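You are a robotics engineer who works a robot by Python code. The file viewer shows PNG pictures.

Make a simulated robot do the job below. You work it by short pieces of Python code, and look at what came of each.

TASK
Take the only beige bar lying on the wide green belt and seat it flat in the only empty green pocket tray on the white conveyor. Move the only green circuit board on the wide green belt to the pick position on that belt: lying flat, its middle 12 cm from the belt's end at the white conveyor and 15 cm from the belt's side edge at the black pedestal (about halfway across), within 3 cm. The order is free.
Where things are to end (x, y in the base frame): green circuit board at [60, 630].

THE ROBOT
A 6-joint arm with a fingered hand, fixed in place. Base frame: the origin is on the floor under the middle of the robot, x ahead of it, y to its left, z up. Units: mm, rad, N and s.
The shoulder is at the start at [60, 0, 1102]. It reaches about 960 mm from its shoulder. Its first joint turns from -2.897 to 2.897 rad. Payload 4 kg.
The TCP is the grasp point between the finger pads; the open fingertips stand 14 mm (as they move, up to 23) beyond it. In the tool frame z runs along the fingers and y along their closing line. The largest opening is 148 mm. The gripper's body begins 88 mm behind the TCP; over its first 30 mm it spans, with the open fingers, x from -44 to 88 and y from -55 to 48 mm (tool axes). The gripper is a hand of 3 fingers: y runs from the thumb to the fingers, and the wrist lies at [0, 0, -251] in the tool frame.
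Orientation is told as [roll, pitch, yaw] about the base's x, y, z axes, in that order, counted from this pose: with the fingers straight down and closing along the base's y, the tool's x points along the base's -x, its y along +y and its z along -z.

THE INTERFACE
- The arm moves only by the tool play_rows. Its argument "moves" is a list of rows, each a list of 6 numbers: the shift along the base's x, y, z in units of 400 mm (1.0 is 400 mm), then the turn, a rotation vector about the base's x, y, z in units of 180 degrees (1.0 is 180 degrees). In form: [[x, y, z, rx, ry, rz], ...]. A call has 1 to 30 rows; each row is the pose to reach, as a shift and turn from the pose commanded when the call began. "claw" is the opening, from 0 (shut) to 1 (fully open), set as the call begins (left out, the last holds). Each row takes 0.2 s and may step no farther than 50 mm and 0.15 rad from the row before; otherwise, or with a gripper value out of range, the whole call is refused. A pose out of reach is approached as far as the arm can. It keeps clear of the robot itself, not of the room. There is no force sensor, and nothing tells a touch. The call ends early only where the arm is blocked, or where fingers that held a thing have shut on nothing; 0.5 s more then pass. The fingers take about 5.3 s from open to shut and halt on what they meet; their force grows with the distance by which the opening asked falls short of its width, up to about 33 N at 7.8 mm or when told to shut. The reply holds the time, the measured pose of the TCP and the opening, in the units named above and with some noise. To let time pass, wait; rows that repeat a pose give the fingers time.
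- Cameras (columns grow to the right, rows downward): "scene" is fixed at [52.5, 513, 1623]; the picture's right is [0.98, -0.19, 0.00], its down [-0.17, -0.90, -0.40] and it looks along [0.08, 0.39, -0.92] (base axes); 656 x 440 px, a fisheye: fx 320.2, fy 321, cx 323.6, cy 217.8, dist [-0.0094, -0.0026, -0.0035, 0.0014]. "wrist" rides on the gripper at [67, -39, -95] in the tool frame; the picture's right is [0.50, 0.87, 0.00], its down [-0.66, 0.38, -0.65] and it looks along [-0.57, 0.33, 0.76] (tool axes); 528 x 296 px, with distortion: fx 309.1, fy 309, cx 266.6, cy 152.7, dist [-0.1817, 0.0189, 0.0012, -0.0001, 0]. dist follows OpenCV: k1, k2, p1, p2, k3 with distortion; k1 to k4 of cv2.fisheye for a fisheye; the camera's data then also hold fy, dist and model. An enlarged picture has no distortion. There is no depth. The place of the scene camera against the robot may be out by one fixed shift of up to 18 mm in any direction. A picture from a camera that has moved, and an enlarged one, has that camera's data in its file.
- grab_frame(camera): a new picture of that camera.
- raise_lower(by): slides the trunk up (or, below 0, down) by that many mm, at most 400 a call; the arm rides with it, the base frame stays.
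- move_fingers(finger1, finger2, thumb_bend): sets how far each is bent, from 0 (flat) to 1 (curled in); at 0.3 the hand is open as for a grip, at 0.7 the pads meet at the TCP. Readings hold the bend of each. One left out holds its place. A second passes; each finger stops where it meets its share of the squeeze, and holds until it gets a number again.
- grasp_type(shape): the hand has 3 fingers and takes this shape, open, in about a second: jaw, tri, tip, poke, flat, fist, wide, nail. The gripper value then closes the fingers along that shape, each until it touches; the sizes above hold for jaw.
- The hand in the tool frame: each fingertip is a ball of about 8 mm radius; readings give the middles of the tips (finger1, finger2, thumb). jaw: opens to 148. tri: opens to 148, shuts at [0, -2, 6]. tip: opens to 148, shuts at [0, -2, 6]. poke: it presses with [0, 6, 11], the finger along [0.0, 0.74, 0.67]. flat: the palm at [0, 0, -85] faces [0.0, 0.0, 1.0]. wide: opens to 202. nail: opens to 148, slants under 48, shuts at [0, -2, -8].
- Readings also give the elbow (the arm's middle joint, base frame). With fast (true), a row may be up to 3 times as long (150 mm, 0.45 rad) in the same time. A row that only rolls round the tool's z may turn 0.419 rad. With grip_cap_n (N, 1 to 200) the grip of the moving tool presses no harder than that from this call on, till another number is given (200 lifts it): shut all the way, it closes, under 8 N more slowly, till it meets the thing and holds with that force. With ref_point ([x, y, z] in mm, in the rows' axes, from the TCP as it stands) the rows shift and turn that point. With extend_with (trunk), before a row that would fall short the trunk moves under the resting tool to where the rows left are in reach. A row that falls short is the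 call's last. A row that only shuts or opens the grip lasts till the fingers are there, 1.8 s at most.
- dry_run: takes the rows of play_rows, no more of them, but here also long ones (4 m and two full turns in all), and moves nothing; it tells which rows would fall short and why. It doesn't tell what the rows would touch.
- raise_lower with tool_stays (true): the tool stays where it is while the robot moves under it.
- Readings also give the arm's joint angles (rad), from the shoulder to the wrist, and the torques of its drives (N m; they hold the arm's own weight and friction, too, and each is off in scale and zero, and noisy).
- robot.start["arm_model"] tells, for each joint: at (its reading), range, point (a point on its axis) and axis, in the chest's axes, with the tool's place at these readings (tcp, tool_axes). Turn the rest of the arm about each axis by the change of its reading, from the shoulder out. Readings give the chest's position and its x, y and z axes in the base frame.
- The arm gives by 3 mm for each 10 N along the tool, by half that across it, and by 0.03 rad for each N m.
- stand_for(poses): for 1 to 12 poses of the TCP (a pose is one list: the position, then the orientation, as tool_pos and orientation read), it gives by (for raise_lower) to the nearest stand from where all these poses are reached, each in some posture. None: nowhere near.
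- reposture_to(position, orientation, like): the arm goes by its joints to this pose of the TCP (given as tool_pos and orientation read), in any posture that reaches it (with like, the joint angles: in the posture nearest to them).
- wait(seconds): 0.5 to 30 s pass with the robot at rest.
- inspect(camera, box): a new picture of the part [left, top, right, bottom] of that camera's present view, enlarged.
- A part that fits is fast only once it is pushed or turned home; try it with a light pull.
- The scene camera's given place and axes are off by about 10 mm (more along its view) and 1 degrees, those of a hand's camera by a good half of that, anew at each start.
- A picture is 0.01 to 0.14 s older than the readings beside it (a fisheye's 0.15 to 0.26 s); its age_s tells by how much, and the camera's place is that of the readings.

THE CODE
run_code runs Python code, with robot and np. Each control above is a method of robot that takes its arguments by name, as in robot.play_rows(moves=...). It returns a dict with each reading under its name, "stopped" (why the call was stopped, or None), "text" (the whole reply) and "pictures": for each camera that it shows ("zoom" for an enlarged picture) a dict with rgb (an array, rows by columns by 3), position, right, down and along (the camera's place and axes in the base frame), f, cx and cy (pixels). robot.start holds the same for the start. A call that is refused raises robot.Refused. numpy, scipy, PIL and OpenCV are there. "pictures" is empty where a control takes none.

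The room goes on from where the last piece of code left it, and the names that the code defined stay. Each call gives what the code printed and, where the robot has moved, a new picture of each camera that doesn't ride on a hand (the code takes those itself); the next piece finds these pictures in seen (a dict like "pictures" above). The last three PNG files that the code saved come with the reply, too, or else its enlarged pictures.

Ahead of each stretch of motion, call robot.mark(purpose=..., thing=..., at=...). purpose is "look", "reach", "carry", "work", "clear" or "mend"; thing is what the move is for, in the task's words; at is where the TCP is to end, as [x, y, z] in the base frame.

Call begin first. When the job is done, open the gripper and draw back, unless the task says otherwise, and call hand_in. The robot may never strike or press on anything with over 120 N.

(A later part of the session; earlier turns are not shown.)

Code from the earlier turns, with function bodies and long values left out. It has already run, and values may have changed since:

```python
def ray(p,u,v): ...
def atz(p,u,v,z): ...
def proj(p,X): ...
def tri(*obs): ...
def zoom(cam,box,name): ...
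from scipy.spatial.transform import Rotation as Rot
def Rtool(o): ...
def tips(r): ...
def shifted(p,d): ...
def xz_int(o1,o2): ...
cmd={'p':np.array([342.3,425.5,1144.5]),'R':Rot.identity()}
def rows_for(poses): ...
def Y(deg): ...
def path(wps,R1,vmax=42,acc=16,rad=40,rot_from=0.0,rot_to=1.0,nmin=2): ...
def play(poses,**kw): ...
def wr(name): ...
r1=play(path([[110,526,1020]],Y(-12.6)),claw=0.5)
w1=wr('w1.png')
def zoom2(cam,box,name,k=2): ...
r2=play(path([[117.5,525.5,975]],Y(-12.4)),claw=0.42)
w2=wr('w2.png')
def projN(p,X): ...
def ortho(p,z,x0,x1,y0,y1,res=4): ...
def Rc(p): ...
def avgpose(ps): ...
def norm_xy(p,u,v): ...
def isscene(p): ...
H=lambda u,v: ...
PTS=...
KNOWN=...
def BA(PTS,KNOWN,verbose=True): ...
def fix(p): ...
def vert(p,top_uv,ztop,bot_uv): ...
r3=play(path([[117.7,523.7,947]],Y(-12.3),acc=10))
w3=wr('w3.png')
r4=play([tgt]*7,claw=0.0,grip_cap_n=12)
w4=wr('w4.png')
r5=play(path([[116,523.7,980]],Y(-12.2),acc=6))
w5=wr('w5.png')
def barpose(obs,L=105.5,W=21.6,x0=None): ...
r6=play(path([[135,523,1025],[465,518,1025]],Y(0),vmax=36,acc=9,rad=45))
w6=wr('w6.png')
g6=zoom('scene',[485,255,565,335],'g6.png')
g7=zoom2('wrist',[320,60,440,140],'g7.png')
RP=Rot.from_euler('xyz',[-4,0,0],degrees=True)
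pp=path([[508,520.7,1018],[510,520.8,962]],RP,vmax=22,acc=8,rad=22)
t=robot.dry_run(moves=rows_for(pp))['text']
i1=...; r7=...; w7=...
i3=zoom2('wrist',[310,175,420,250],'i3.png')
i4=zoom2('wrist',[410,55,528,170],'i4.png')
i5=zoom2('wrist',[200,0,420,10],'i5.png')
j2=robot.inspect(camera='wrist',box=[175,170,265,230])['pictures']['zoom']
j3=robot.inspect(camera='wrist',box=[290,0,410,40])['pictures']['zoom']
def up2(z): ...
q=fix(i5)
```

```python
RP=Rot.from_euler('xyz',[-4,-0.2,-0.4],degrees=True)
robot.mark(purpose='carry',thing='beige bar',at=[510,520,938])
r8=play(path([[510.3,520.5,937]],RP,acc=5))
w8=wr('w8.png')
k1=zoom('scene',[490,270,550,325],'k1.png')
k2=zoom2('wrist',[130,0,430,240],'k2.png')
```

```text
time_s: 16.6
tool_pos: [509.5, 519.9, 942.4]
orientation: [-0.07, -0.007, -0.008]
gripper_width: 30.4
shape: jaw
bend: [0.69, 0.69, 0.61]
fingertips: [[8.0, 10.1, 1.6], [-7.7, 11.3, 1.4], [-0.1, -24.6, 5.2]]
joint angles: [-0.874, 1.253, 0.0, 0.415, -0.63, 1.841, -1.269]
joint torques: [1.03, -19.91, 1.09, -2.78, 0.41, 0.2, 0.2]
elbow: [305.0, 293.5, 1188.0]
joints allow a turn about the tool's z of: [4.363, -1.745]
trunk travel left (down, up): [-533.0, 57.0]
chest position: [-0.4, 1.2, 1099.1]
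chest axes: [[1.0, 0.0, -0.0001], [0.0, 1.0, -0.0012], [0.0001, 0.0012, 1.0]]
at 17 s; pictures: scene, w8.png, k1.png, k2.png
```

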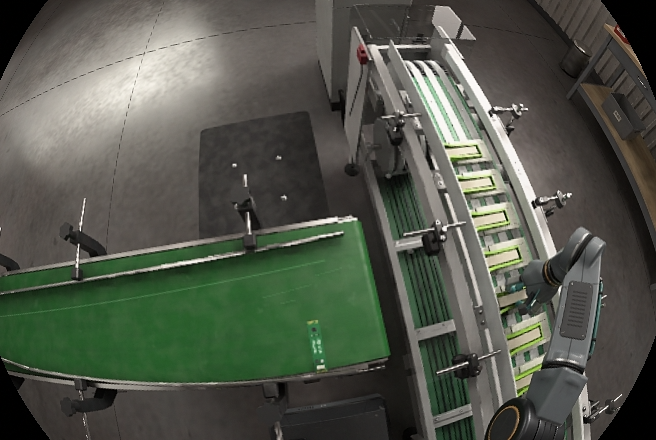

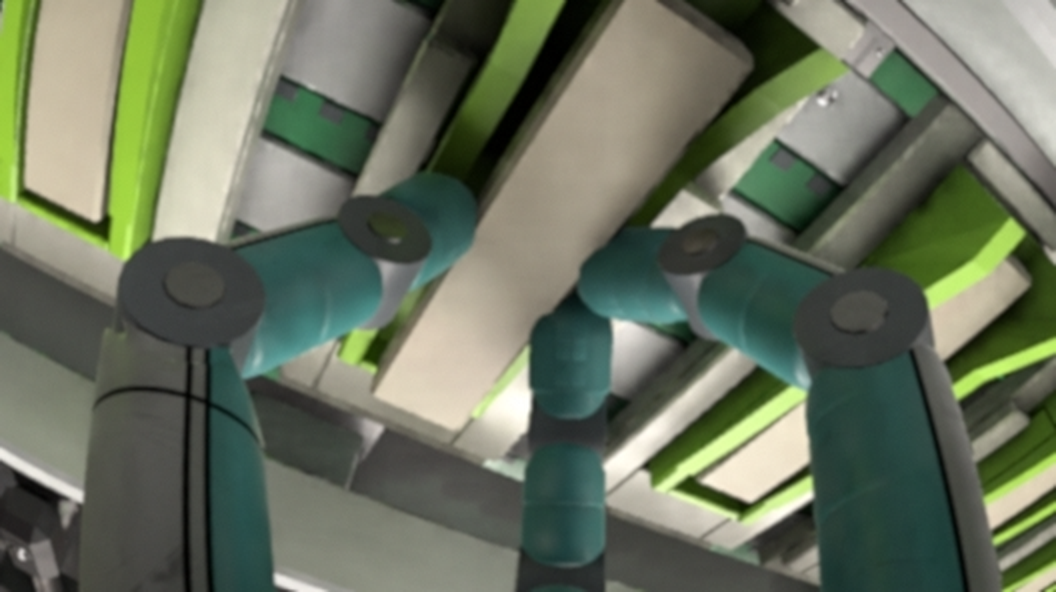

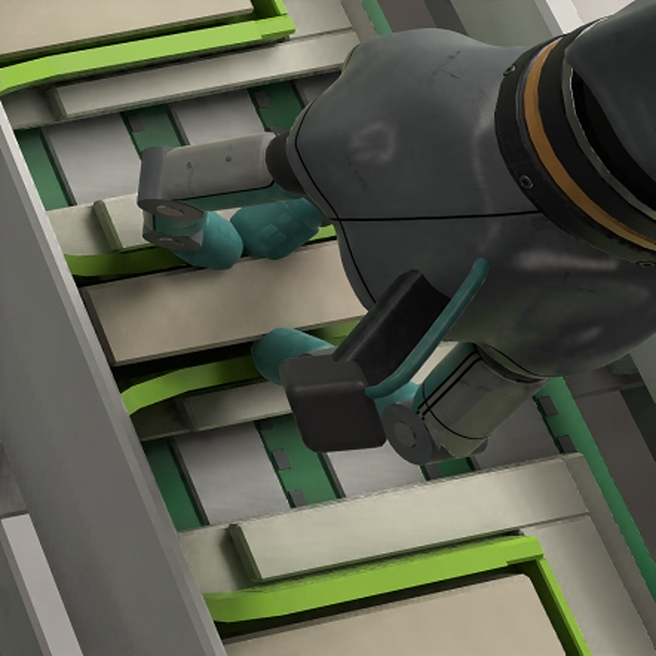

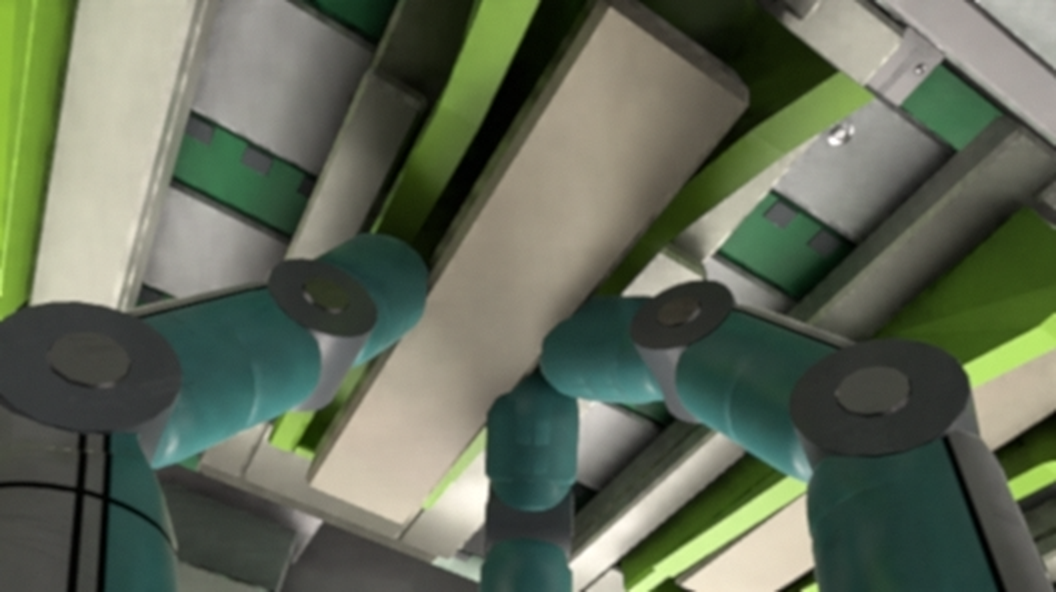

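```python
k3=zoom2('wrist',[160,150,280,230],'k3.png')
k4=zoom2('wrist',[220,0,440,110],'k4.png')
j2=robot.inspect(camera='wrist',box=[175,170,265,230])['pictures']['zoom']; j3=robot.inspect(camera='wrist',box=[290,0,410,40])['pictures']['zoom']
for L,W in [(105.5,21.6),(108.3,22.2)]:
    x,f=barpose([(up2(j3),226,80),(up2(j3),696,414),(up2(j2),604,439),(up2(j2),208,271)],L,W); print(x,x[:3]-cmd['p'])
q=fix(k2); print(atz(q,270,443,923),atz(q,432,512,923),atz(q,837,70,937),atz(q,873,97,937),atz(q,470,148,927),atz(q,415,238,925))
```

```text
[508.1 513.3 940.5   1.3  -0.1  -0.2] [-2.2 -7.2  3.5]
[509.9 514.  937.9   1.3  -0.1  -0.3] [-0.4 -6.5  0.9]
[572.8 491.7 923. ] [573.5 535.3 923. ] [446.6 533.7 937. ] [446.6 540.4 937. ] [484.8 498.  927. ] [505.  497.6 925. ]
at 17 s; pictures: k3.png, k4.png
```

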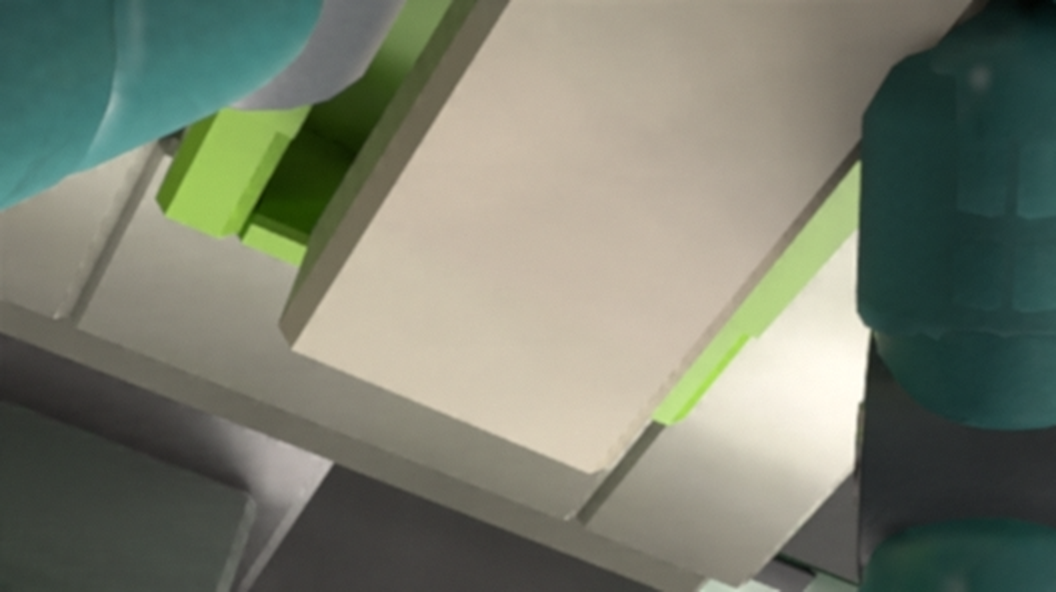

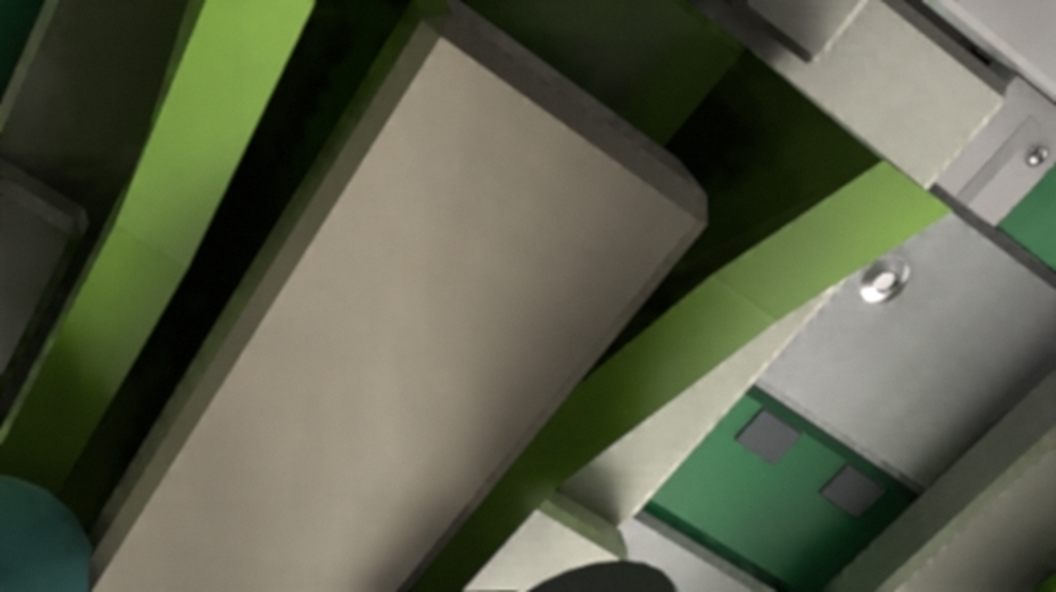

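```python
robot.mark(purpose='clear',thing='beige bar',at=[510,520,942])
r9=play([(np.array([510.3,520.3,940]),RP)]*4,claw=0.32)
w9=wr('w9.png')
l1=zoom('scene',[490,270,550,325],'l1.png')
l2=zoom2('wrist',[130,0,430,240],'l2.png')
```

```text
time_s: 17.8
tool_pos: [511.0, 519.6, 944.4]
orientation: [-0.061, -0.003, -0.009]
gripper_width: 48.5
shape: jaw
bend: [0.59, 0.57, 0.57]
fingertips: [[27.1, 13.7, 4.5], [-27.9, 16.6, 6.1], [-0.7, -31.5, 5.9]]
joint angles: [-0.871, 1.25, 0.0, 0.415, -0.627, 1.841, -1.271]
joint torques: [-0.1, -19.44, 1.07, -1.81, 1.04, 0.93, 0.1]
elbow: [308.1, 292.0, 1189.9]
joints allow a turn about the tool's z of: [4.189, -1.745]
trunk travel left (down, up): [-533.0, 57.0]
chest position: [0.0, 1.1, 1098.9]
chest axes: [[1.0, -0.0001, -0.0004], [0.0001, 1.0, -0.0011], [0.0004, 0.0011, 1.0]]
at 18 s; pictures: scene, w9.png, l1.png, l2.png
```

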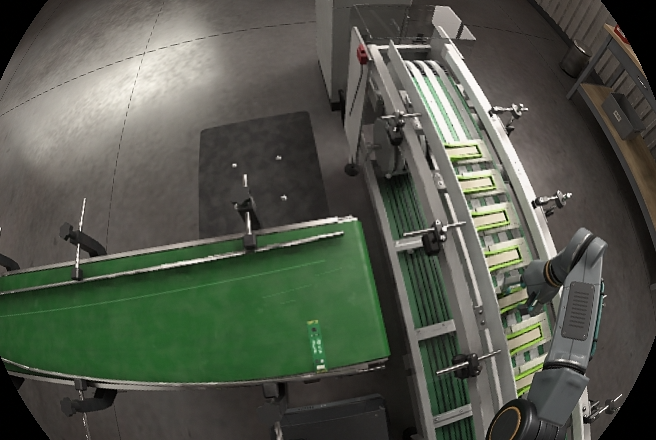

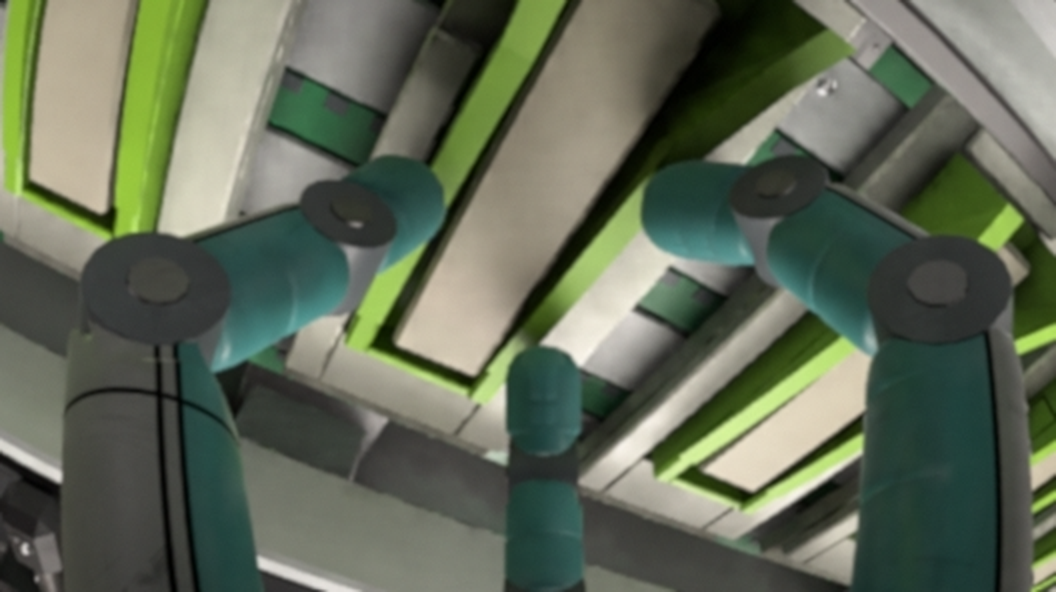

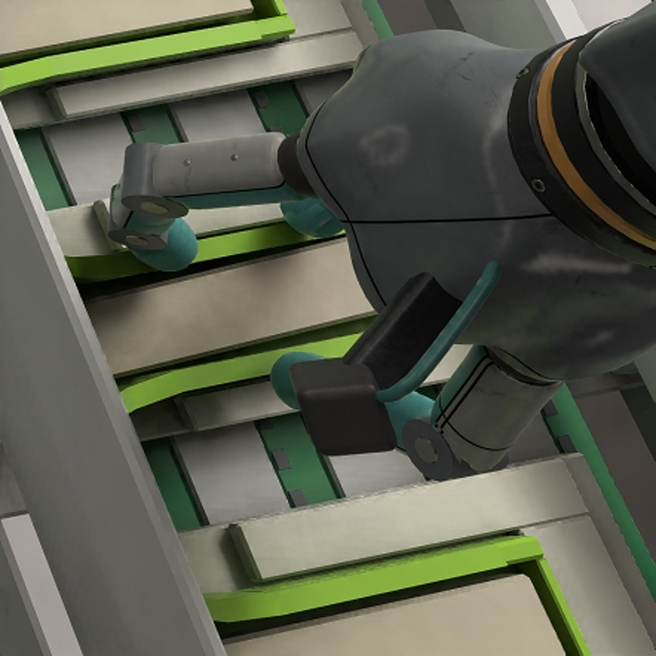

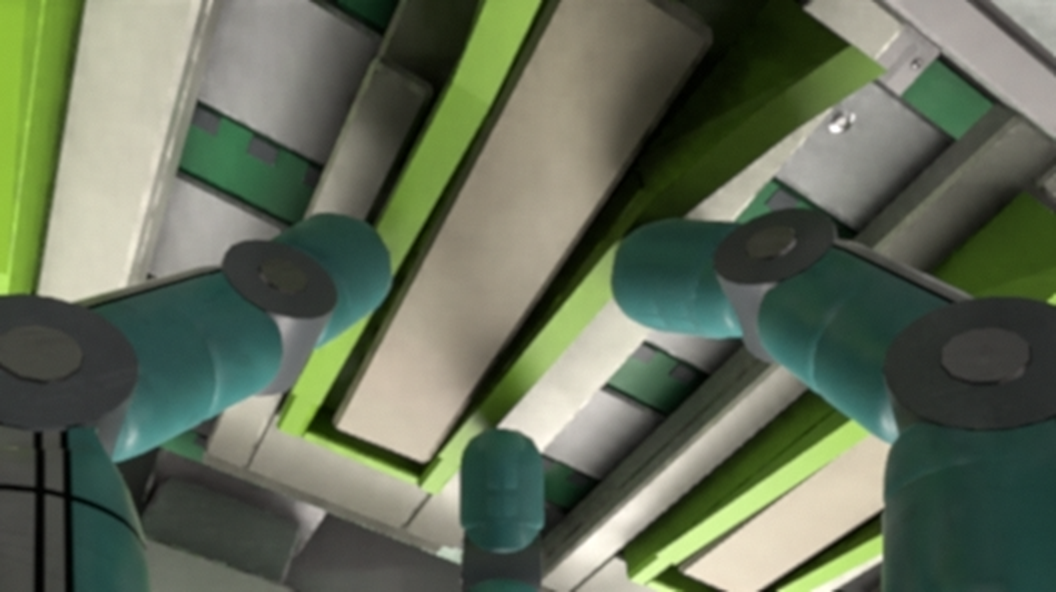

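```python
l3=zoom2('wrist',[270,0,390,20],'l3.png')
q=fix(l2); print(atz(q,340,428,923),atz(q,420,464,923),atz(q,702,40,922))
pp=path([[508,520,1015],[455,520,1040]],Y(6),vmax=28,acc=10,rad=25,rot_from=0.25)
t=robot.dry_run(moves=rows_for(pp))['text']; print(t)
if 'every row' in t:
    robot.mark(purpose='clear',thing='beige bar',at=[455,520,1040])
    r10=play(pp)
    w10=wr('w10.png')
    robot.mark(purpose='reach',thing='green circuit board',at=[26,518,955])
    r11=robot.grasp_type(shape='nail'); print(r11['text'])
    m1=zoom('scene',[288,315,348,378],'m1.png')
```

```text
[563.2 504.5 923. ] [563.8 525.8 923. ] [456.1 521.6 922. ]
every row is in reach
fingertips at the last pose, as now bent (base frame): [[427.0, 530.0, 1037.0], [481.0, 538.0, 1035.0], [458.0, 487.0, 1035.0]]
time_s: 19.9
tool_pos: [454.6, 519.1, 1041.6]
orientation: [-0.001, 0.006, 0.107]
gripper_width: 48.2
shape: jaw
bend: [0.57, 0.57, 0.57]
fingertips: [[27.9, 15.9, 6.7], [-27.9, 16.6, 6.1], [-0.7, -31.5, 5.9]]
joint angles: [-0.92, 0.932, 0.0, 0.798, -0.515, 1.696, -1.274]
joint torques: [1.22, -23.42, 1.09, -4.48, 0.38, 0.17, 0.15]
elbow: [263.7, 267.1, 1307.7]
joints allow a turn about the tool's z of: [4.189, -1.745]
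trunk travel left (down, up): [-533.0, 57.0]
chest position: [1.8, 1.6, 1101.0]
chest axes: [[1.0, -0.0001, -0.0003], [0.0001, 1.0, -0.0015], [0.0003, 0.0015, 1.0]]
time_s: 20.8
tool_pos: [454.6, 519.0, 1041.5]
orientation: [-0.001, 0.006, 0.107]
gripper_width: 142.6
shape: nail
bend: [0.31, 0.3, 0.32]
fingertips: [[70.3, 39.9, 6.2], [-70.4, 41.0, 7.1], [-0.2, -80.7, 7.1]]
joint angles: [-0.92, 0.932, 0.0, 0.798, -0.515, 1.7, -1.276]
joint torques: [1.46, -22.78, 1.08, -4.79, 0.3, 0.13, 0.18]
elbow: [266.0, 266.7, 1307.8]
trunk travel left (down, up): [-533.0, 57.0]
chest position: [1.8, 1.6, 1101.0]
chest axes: [[1.0, 0.0, -0.0003], [0.0, 1.0, -0.0016], [0.0003, 0.0016, 1.0]]
at 21 s; pictures: scene, l3.png, w10.png, m1.png
```

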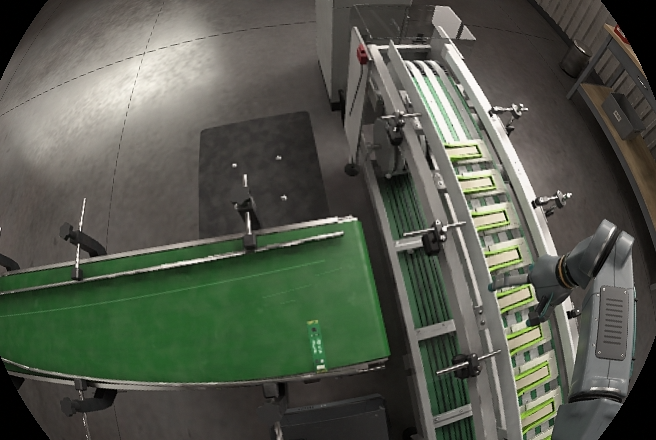

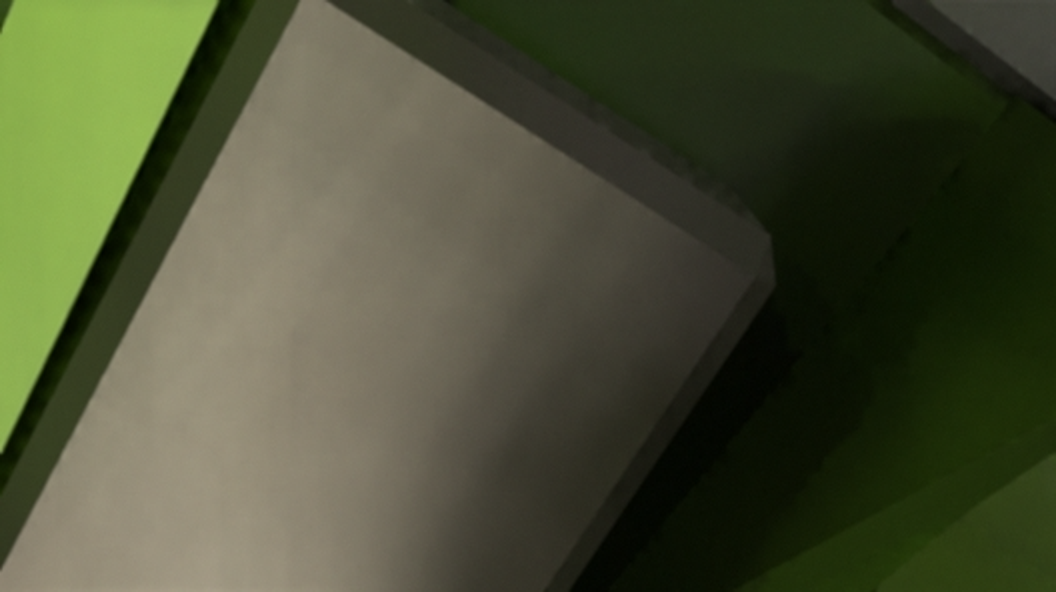

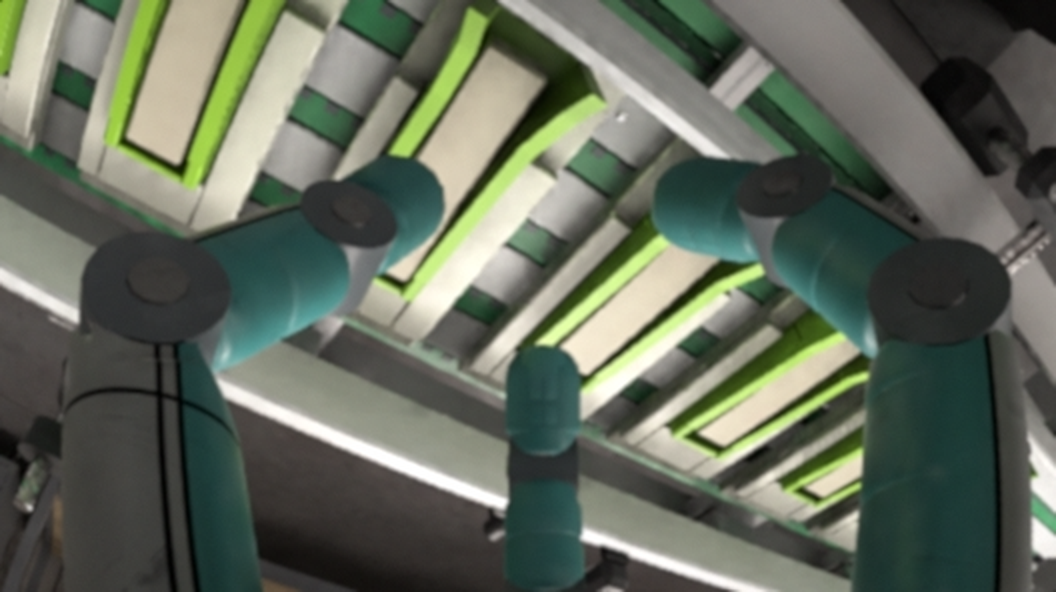

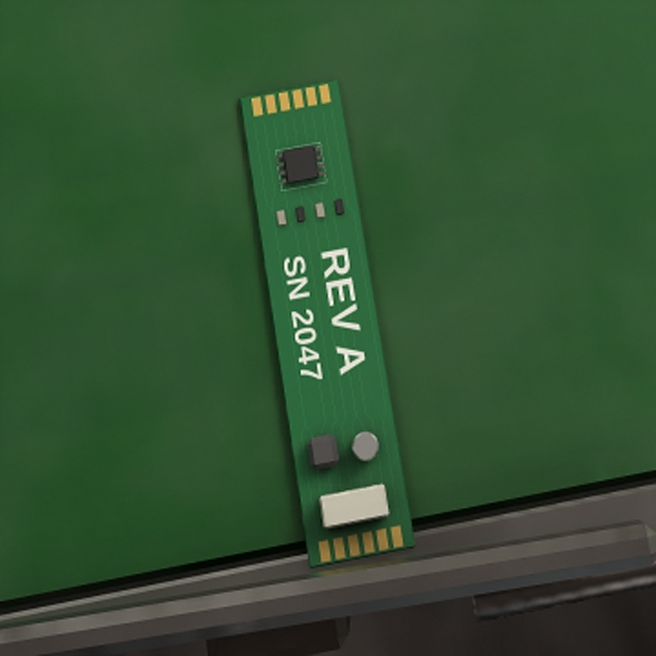

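```python
q=fix(m1); B=[atz(q,*uv,938) for uv in [(241,97),(338,81),(414,546),(311,567)]]
bc=np.mean(B,0); ang=np.degrees(np.arctan2(*(B[0]+B[1]-B[2]-B[3])[[1,0]])); print(B,bc,ang,[np.linalg.norm(B[i]-B[i-1]).round(1) for i in range(4)])
pp=path([[130,518,1040],[bc[0]-7,bc[1],988]],Y(ang),vmax=36,acc=12,rad=90,rot_to=0.95)
t=robot.dry_run(moves=rows_for(pp))['text']; print(t,len(pp))
if 'every row' in t:
    robot.mark(purpose='reach',thing='green circuit board',at=[float(bc[0]-7),float(bc[1]),955])
    r12=play(pp,claw=0.32)
    w12=wr('w12.png')
    n1=zoom2('wrist',[130,0,430,240],'n1.png')
    n2=zoom('scene',[480,240,560,345],'n2.png')
```

```text
[array([ 19.2, 572.3, 938. ]), array([ 44.8, 571.7, 938. ]), array([ 44.7, 462.1, 938. ]), array([ 19.2, 462. , 938. ])] [ 32. 517. 938.] 89.98273816950808 [np.float64(110.3), np.float64(25.6), np.float64(109.7), np.float64(25.4)]
every row is in reach
fingertips at the last pose, as now bent (base frame): [[-15.0, 446.0, 983.0], [-15.0, 586.0, 982.0], [106.0, 516.0, 983.0]] 16
time_s: 25.1
tool_pos: [24.3, 517.7, 990.2]
orientation: [-0.002, 0.002, 1.572]
gripper_width: 48.0
shape: nail
bend: [0.61, 0.61, 0.49]
fingertips: [[26.1, 15.9, -7.2], [-28.0, 15.1, -8.1], [-0.1, -31.9, -8.6]]
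joint angles: [-1.639, 0.592, 0.0, 1.649, -0.284, 1.052, -1.787]
joint torques: [1.99, -18.39, 1.18, -3.63, 0.3, 0.01, 0.16]
elbow: [43.3, 249.3, 1404.8]
joints allow a turn about the tool's z of: [4.712, -1.222]
trunk travel left (down, up): [-533.0, 57.0]
chest position: [-1.4, -0.2, 1101.7]
chest axes: [[1.0, 0.0, 0.0006], [0.0, 1.0, -0.0015], [-0.0006, 0.0015, 1.0]]
at 25 s; pictures: scene, w12.png, n1.png, n2.png
```

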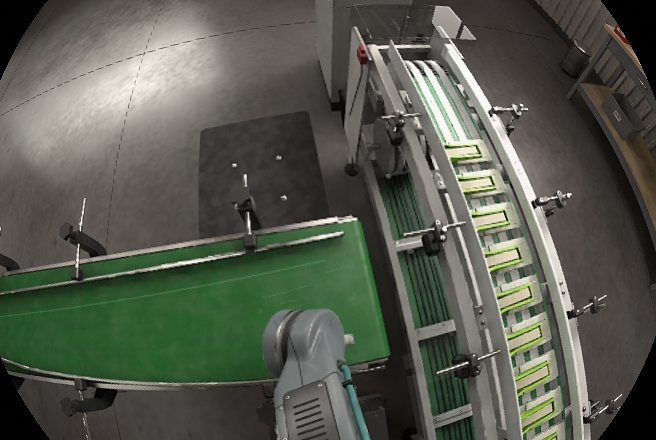

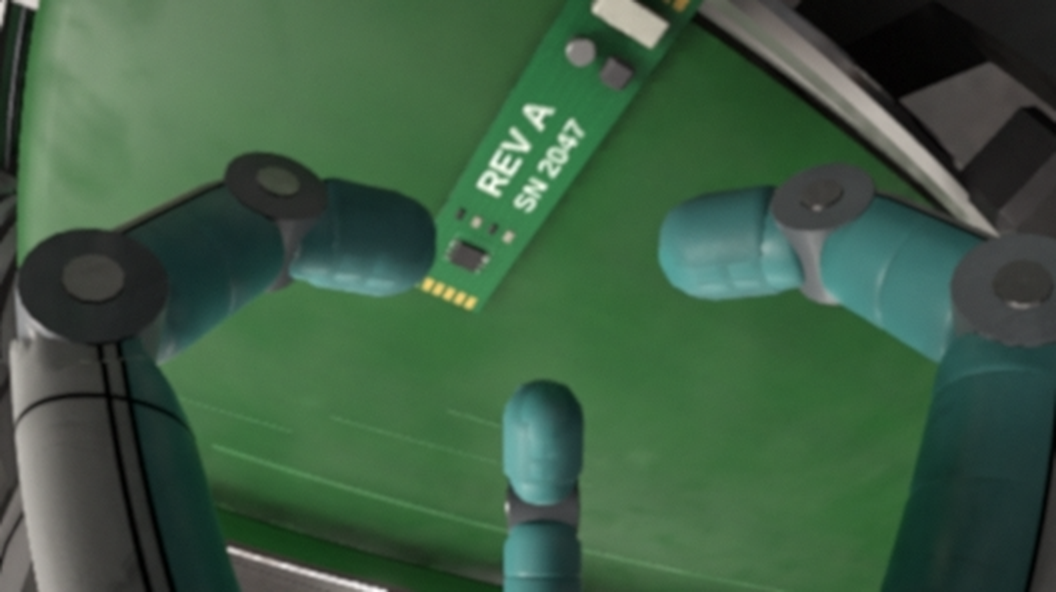

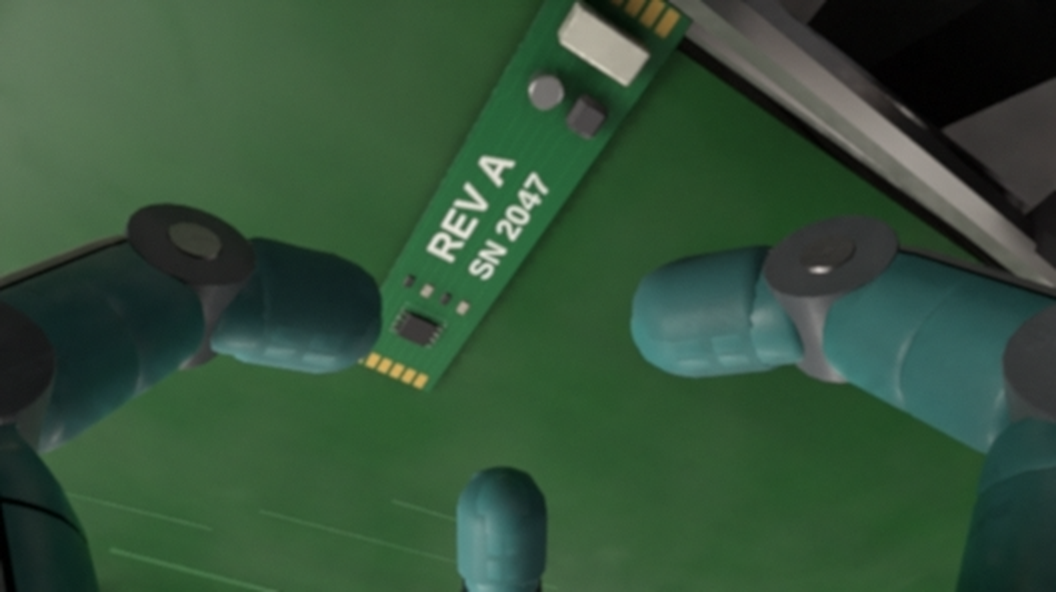

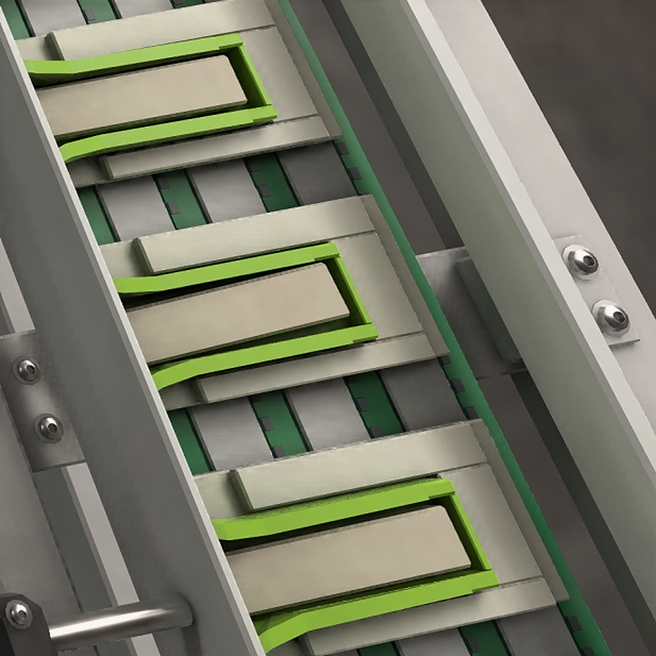

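```python
q=fix(n1)
for z in (936,938,940,942):
    C=[atz(q,*uv,z) for uv in [(428,392),(692,21),(359,362),(545,0)]]; print(z,C,np.linalg.norm(C[0]-C[1]).round(1))
T=tips(r12); print(T,[proj(q,t) for t in T])
n3=zoom2('wrist',[270,0,390,20],'n3.png')
n4=zoom2('wrist',[190,90,290,165],'n4.png')
```

```text
936 [array([ 14.6, 576.1, 936. ]), array([ 14.1, 464.4, 936. ]), array([ 36. , 575.8, 936. ]), array([ 40.6, 475.7, 936. ])] 111.7
938 [array([ 15.3, 574.4, 938. ]), array([ 14.8, 464.3, 938. ]), array([ 36.4, 574.1, 938. ]), array([ 41. , 475.4, 938. ])] 110.1
940 [array([ 16. , 572.8, 940. ]), array([ 15.5, 464.1, 940. ]), array([ 36.8, 572.4, 940. ]), array([ 41.3, 475.2, 940. ])] 108.6
942 [array([ 16.7, 571.1, 942. ]), array([ 16.2, 464. , 942. ]), array([ 37.2, 570.8, 942. ]), array([ 41.6, 474.9, 942. ])] 107.1
[[  8.4 491.6 997.4]
 [  9.2 545.7 998.2]
 [ 56.2 517.9 998.9]] [array([690.6, 317.5]), array([502.5, 514.7]), array([327. , 315.6])]
at 25 s; pictures: n3.png, n4.png
```

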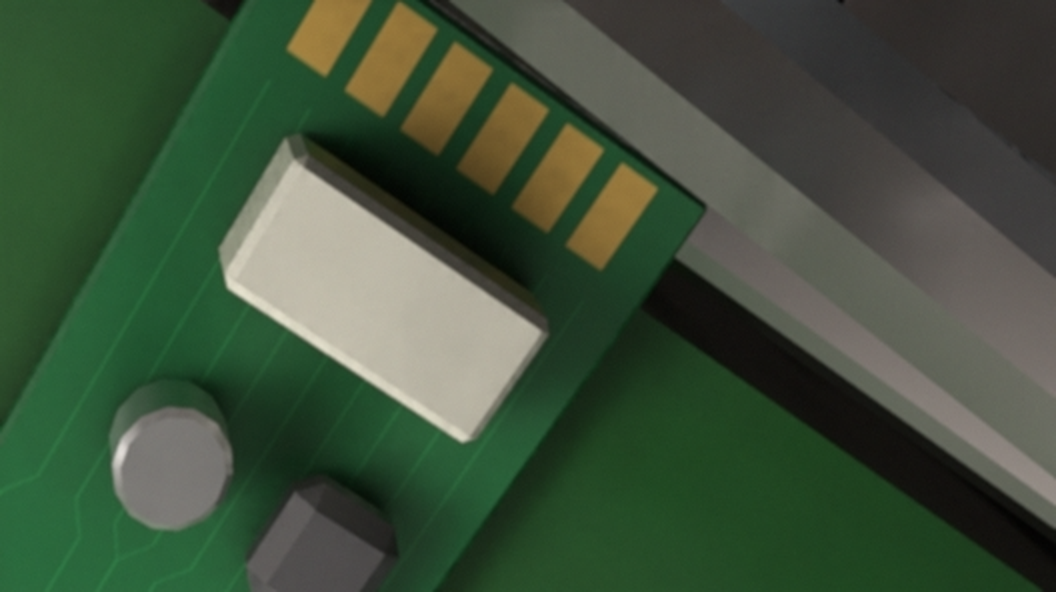

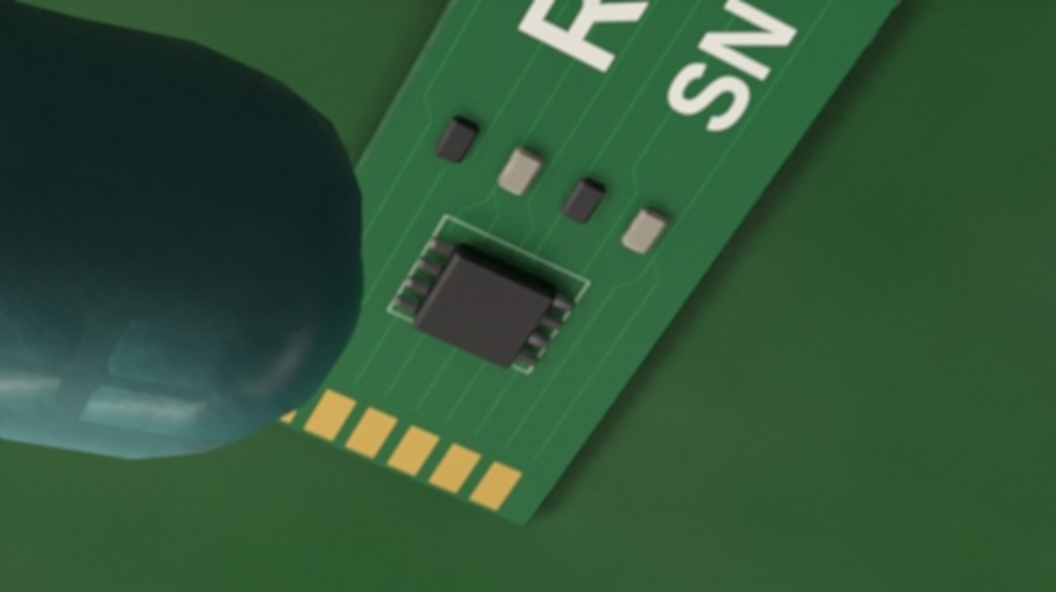

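```python
robot.mark(purpose='reach',thing='green circuit board',at=[21,517,940])
r13=play(path([[20.8,517,955],[20.8,517,938.5]],Y(89.8),acc=6,rad=10))
w13=wr('w13.png')
o1=zoom2('wrist',[130,30,430,240],'o1.png')
```

```text
time_s: 26.7
tool_pos: [21.7, 517.3, 942.8]
orientation: [-0.002, 0.002, 1.572]
gripper_width: 48.0
shape: nail
bend: [0.61, 0.61, 0.49]
fingertips: [[26.1, 15.9, -7.2], [-28.0, 15.1, -8.1], [-0.1, -31.9, -8.6]]
joint angles: [-1.644, 0.661, 0.0, 1.7, -0.241, 0.909, -1.738]
joint torques: [1.43, -17.65, 1.1, -3.26, 0.38, 0.26, 0.17]
elbow: [41.1, 270.2, 1387.6]
joints allow a turn about the tool's z of: [4.712, -1.222]
trunk travel left (down, up): [-533.0, 57.0]
chest position: [-1.4, -0.1, 1101.7]
chest axes: [[1.0, 0.0, 0.0006], [0.0, 1.0, -0.0016], [-0.0006, 0.0016, 1.0]]
at 27 s; pictures: scene, w13.png, o1.png
```

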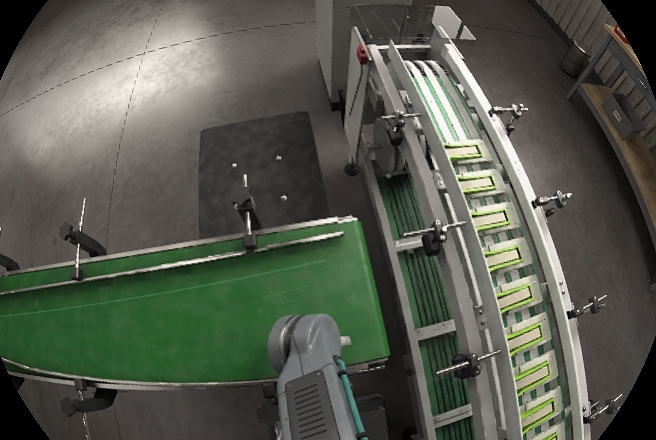

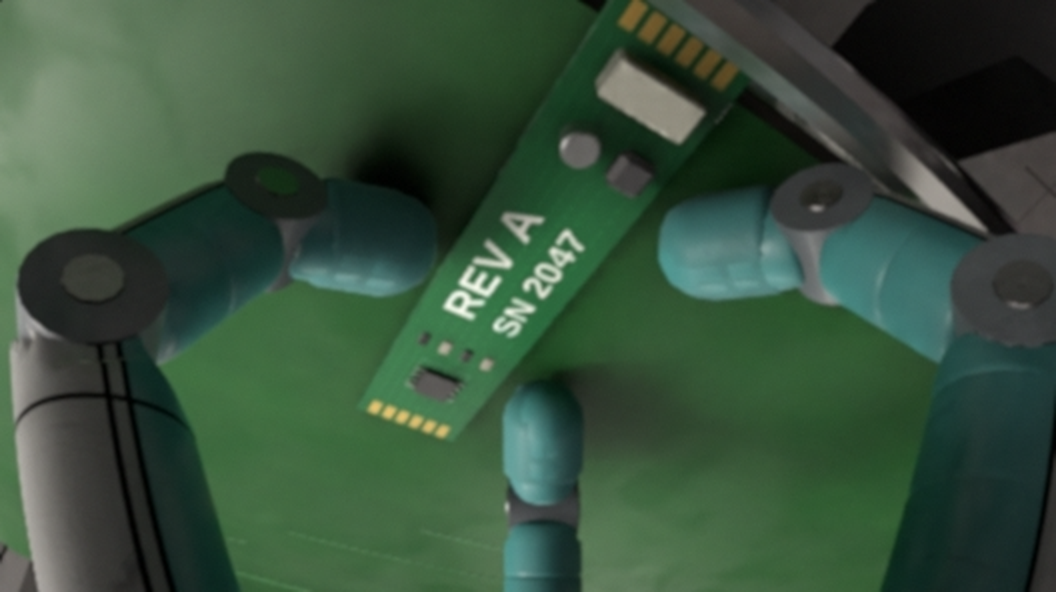

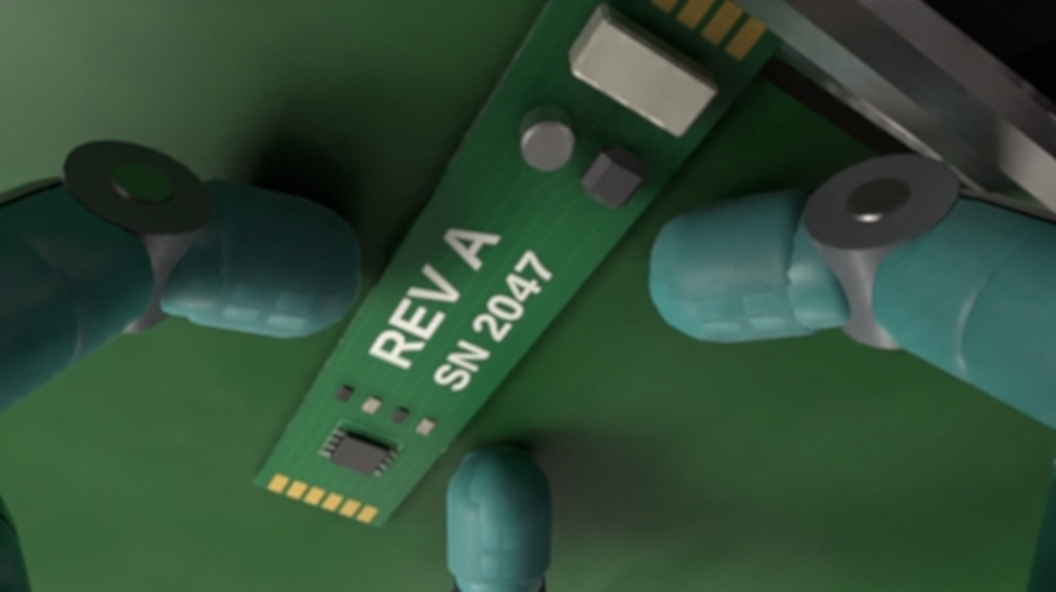

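```python
print(w12['position'],w13['position'],w3['position'],w4['position'],w2['position'])
print(tri((fix(n1),428,392),(fix(o1),381,527)),tri((fix(n1),692,21),(fix(o1),782,42)))
print(tips(r13))
q=fix(o1)
for z in (938,940): print([atz(q,*uv,z) for uv in [(381,527),(782,42),(254,484),(548,0)]])
```

```text
[  63.1  451.2 1085.3] [  60.5  448.9 1035.1] [  43.1  499.1 1049.1] [  41.8  499.5 1049.3] [  43.1  501.4 1071.1]
(array([ 13.5, 578.2, 933.4]), [0.2, 0.2]) (array([ 13.6, 464.5, 934.6]), [0.0, 0.0])
[[  5.8 491.2 950. ]
 [  6.6 545.3 950.8]
 [ 53.6 517.5 951.5]]
[array([ 15.6, 572.3, 938. ]), array([ 15.3, 464.2, 938. ]), array([ 41.2, 572.3, 938. ]), array([ 41.6, 474.1, 938. ])]
[array([ 16.6, 569.7, 940. ]), array([ 16.3, 463.9, 940. ]), array([ 41.7, 569.7, 940. ]), array([ 42. , 473.6, 940. ])]
at 27 s; pictures: none, as the robot has not moved
```

```python
am=robot.start['arm_model']
def fk(r):
    q=np.array(r['joint angles'])-np.array(am['at']); p=np.array(am['tcp'])
    for i in reversed(range(7)):
        a=np.array(am['axis'][i]); 
        if np.linalg.norm(a)<0.5: continue
        o=np.array(am['point'][i]); p=o+Rot.from_rotvec(a*q[i]).apply(p-o)
    return np.array(r['chest position'])+p@np.array(r['chest axes'])
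for r,w in [(r1,w1),(r2,w2),(r3,w3),(r4,w4),(r5,w5),(r6,w6),(r7,w7),(r8,w8),(r9,w9),(r12,w12),(r13,w13)]:
    print(fk(r),r['tool_pos'],w['position']-Rtool(r['orientation'])@np.array([67,-39,-95]),r['joint torques'])
print(robot.grab_frame(camera='wrist')['text'])
```

```text
[ 110.9  523.4 1021.6] [110.5, 524.9, 1021.6] [ 109.7  524.2 1020.1] [1.88, -18.26, 1.11, -4.11, 0.3, 0.2, 0.14]
[118.5 522.8 977.3] [117.3, 525.1, 976.9] [116.8 524.8 975.9] [1.82, -17.99, 1.17, -3.64, 0.39, 0.05, 0.21]
[117.9 522.  954.8] [119.1, 523.2, 954.2] [116.9 523.  954.2] [2.01, -10.78, 1.2, -0.6, 0.23, 0.08, 0.12]
[116.  521.4 955.8] [115.8, 523.0, 954.9] [115.5 522.9 954.1] [1.43, -16.83, 1.14, -3.41, 0.41, 0.07, 0.16]
[116.7 522.  981.5] [116.8, 523.8, 980.0] [115.9 523.1 980.7] [1.31, -18.58, 1.17, -4.24, 0.31, 0.19, 0.17]
[ 462.5  516.5 1027.2] [464.4, 516.1, 1024.8] [ 464.4  517.8 1025.8] [1.09, -23.86, 1.09, -4.68, 0.39, 0.02, 0.22]
[507.8 518.7 964.6] [508.8, 519.9, 963.7] [508.9 519.4 962.9] [1.54, -25.94, 1.27, -4.57, 0.34, 0.02, 0.23]
[509.4 518.5 943.5] [509.5, 519.9, 942.4] [508.7 520.3 942.2] [1.03, -19.91, 1.09, -2.78, 0.41, 0.2, 0.2]
[511.  517.9 945.2] [511.0, 519.6, 944.4] [510.5 520.4 944.9] [-0.1, -19.44, 1.07, -1.81, 1.04, 0.93, 0.1]
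[ 23.5 515.3 991.6] [24.3, 517.7, 990.2] [ 24.2 518.  990.1] [1.99, -18.39, 1.18, -3.63, 0.3, 0.01, 0.16]
[ 21.  513.9 942.7] [21.7, 517.3, 942.8] [ 21.6 515.7 939.9] [1.43, -17.65, 1.1, -3.26, 0.38, 0.26, 0.17]
taken
at 27 s; pictures: none, as the robot has not moved
```

```python
robot.mark(purpose='reach',thing='green circuit board',at=[21,517,940])
r14=play([(np.array([20.8,517,937.0]),Y(89.8))]*6,claw=0.0,grip_cap_n=5)
w14=wr('w14.png')
p1=zoom2('wrist',[130,30,430,240],'p1.png')
```

```text
time_s: 28.5
tool_pos: [21.4, 515.6, 940.0]
orientation: [-0.002, 0.002, 1.572]
gripper_width: 28.4
shape: nail
bend: [0.72, 0.65, 0.52]
fingertips: [[11.7, 8.4, -7.1], [-22.3, 13.5, -7.8], [-0.1, -27.7, -8.0]]
joint angles: [-1.646, 0.663, 0.0, 1.702, -0.241, 0.908, -1.735]
joint torques: [2.14, -16.55, 1.16, -3.24, -0.01, -0.3, 0.16]
elbow: [41.1, 270.2, 1387.6]
joints allow a turn about the tool's z of: [4.712, -1.222]
trunk travel left (down, up): [-533.0, 57.0]
chest position: [-1.6, -0.6, 1101.7]
chest axes: [[1.0, 0.0, 0.0008], [0.0, 1.0, -0.0012], [-0.0008, 0.0012, 1.0]]
at 28 s; pictures: scene, w14.png, p1.png
```

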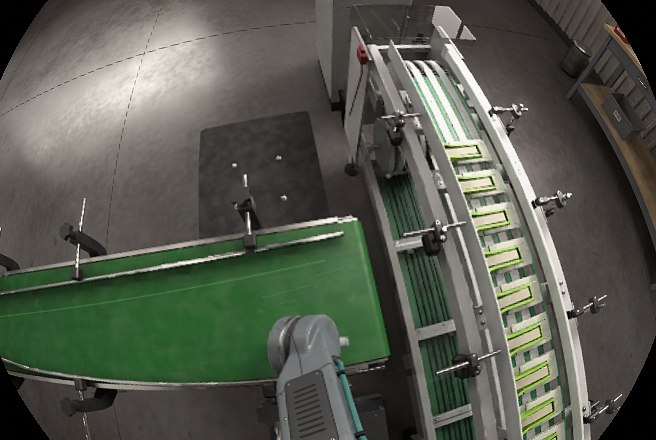

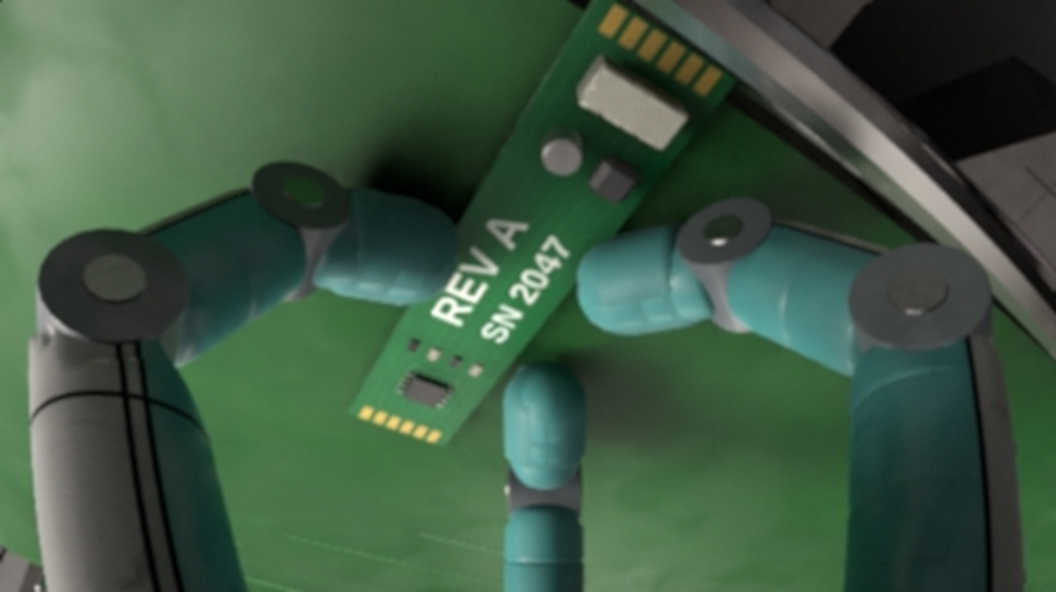

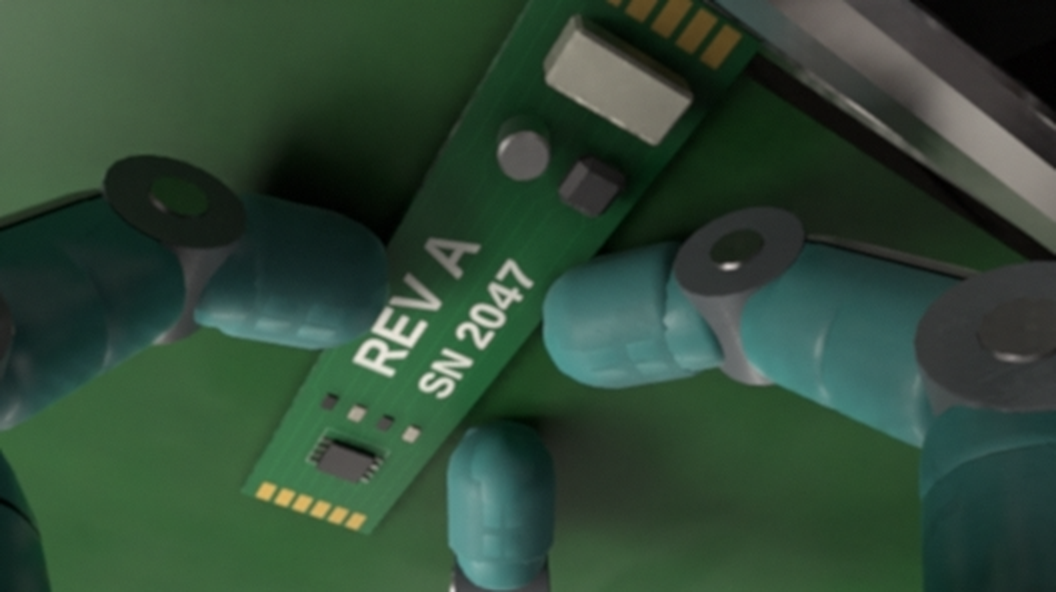

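```python
import time
time.sleep(1.0)
w15=wr('w15.png')
p2=zoom2('wrist',[180,80,360,220],'p2.png')
q=fix(p1); print([atz(q,*uv,938) for uv in [(369,535),(759,45),(241,491)]],w14['position'],w15['position'])
```

```text
[array([ 16.3, 576.6, 938. ]), array([ 17.1, 466.4, 938. ]), array([ 42.5, 576.2, 938. ])] [  60.2  449.6 1035.4] [  60.2  449.6 1035.4]
at 28 s; pictures: w15.png, p2.png
```

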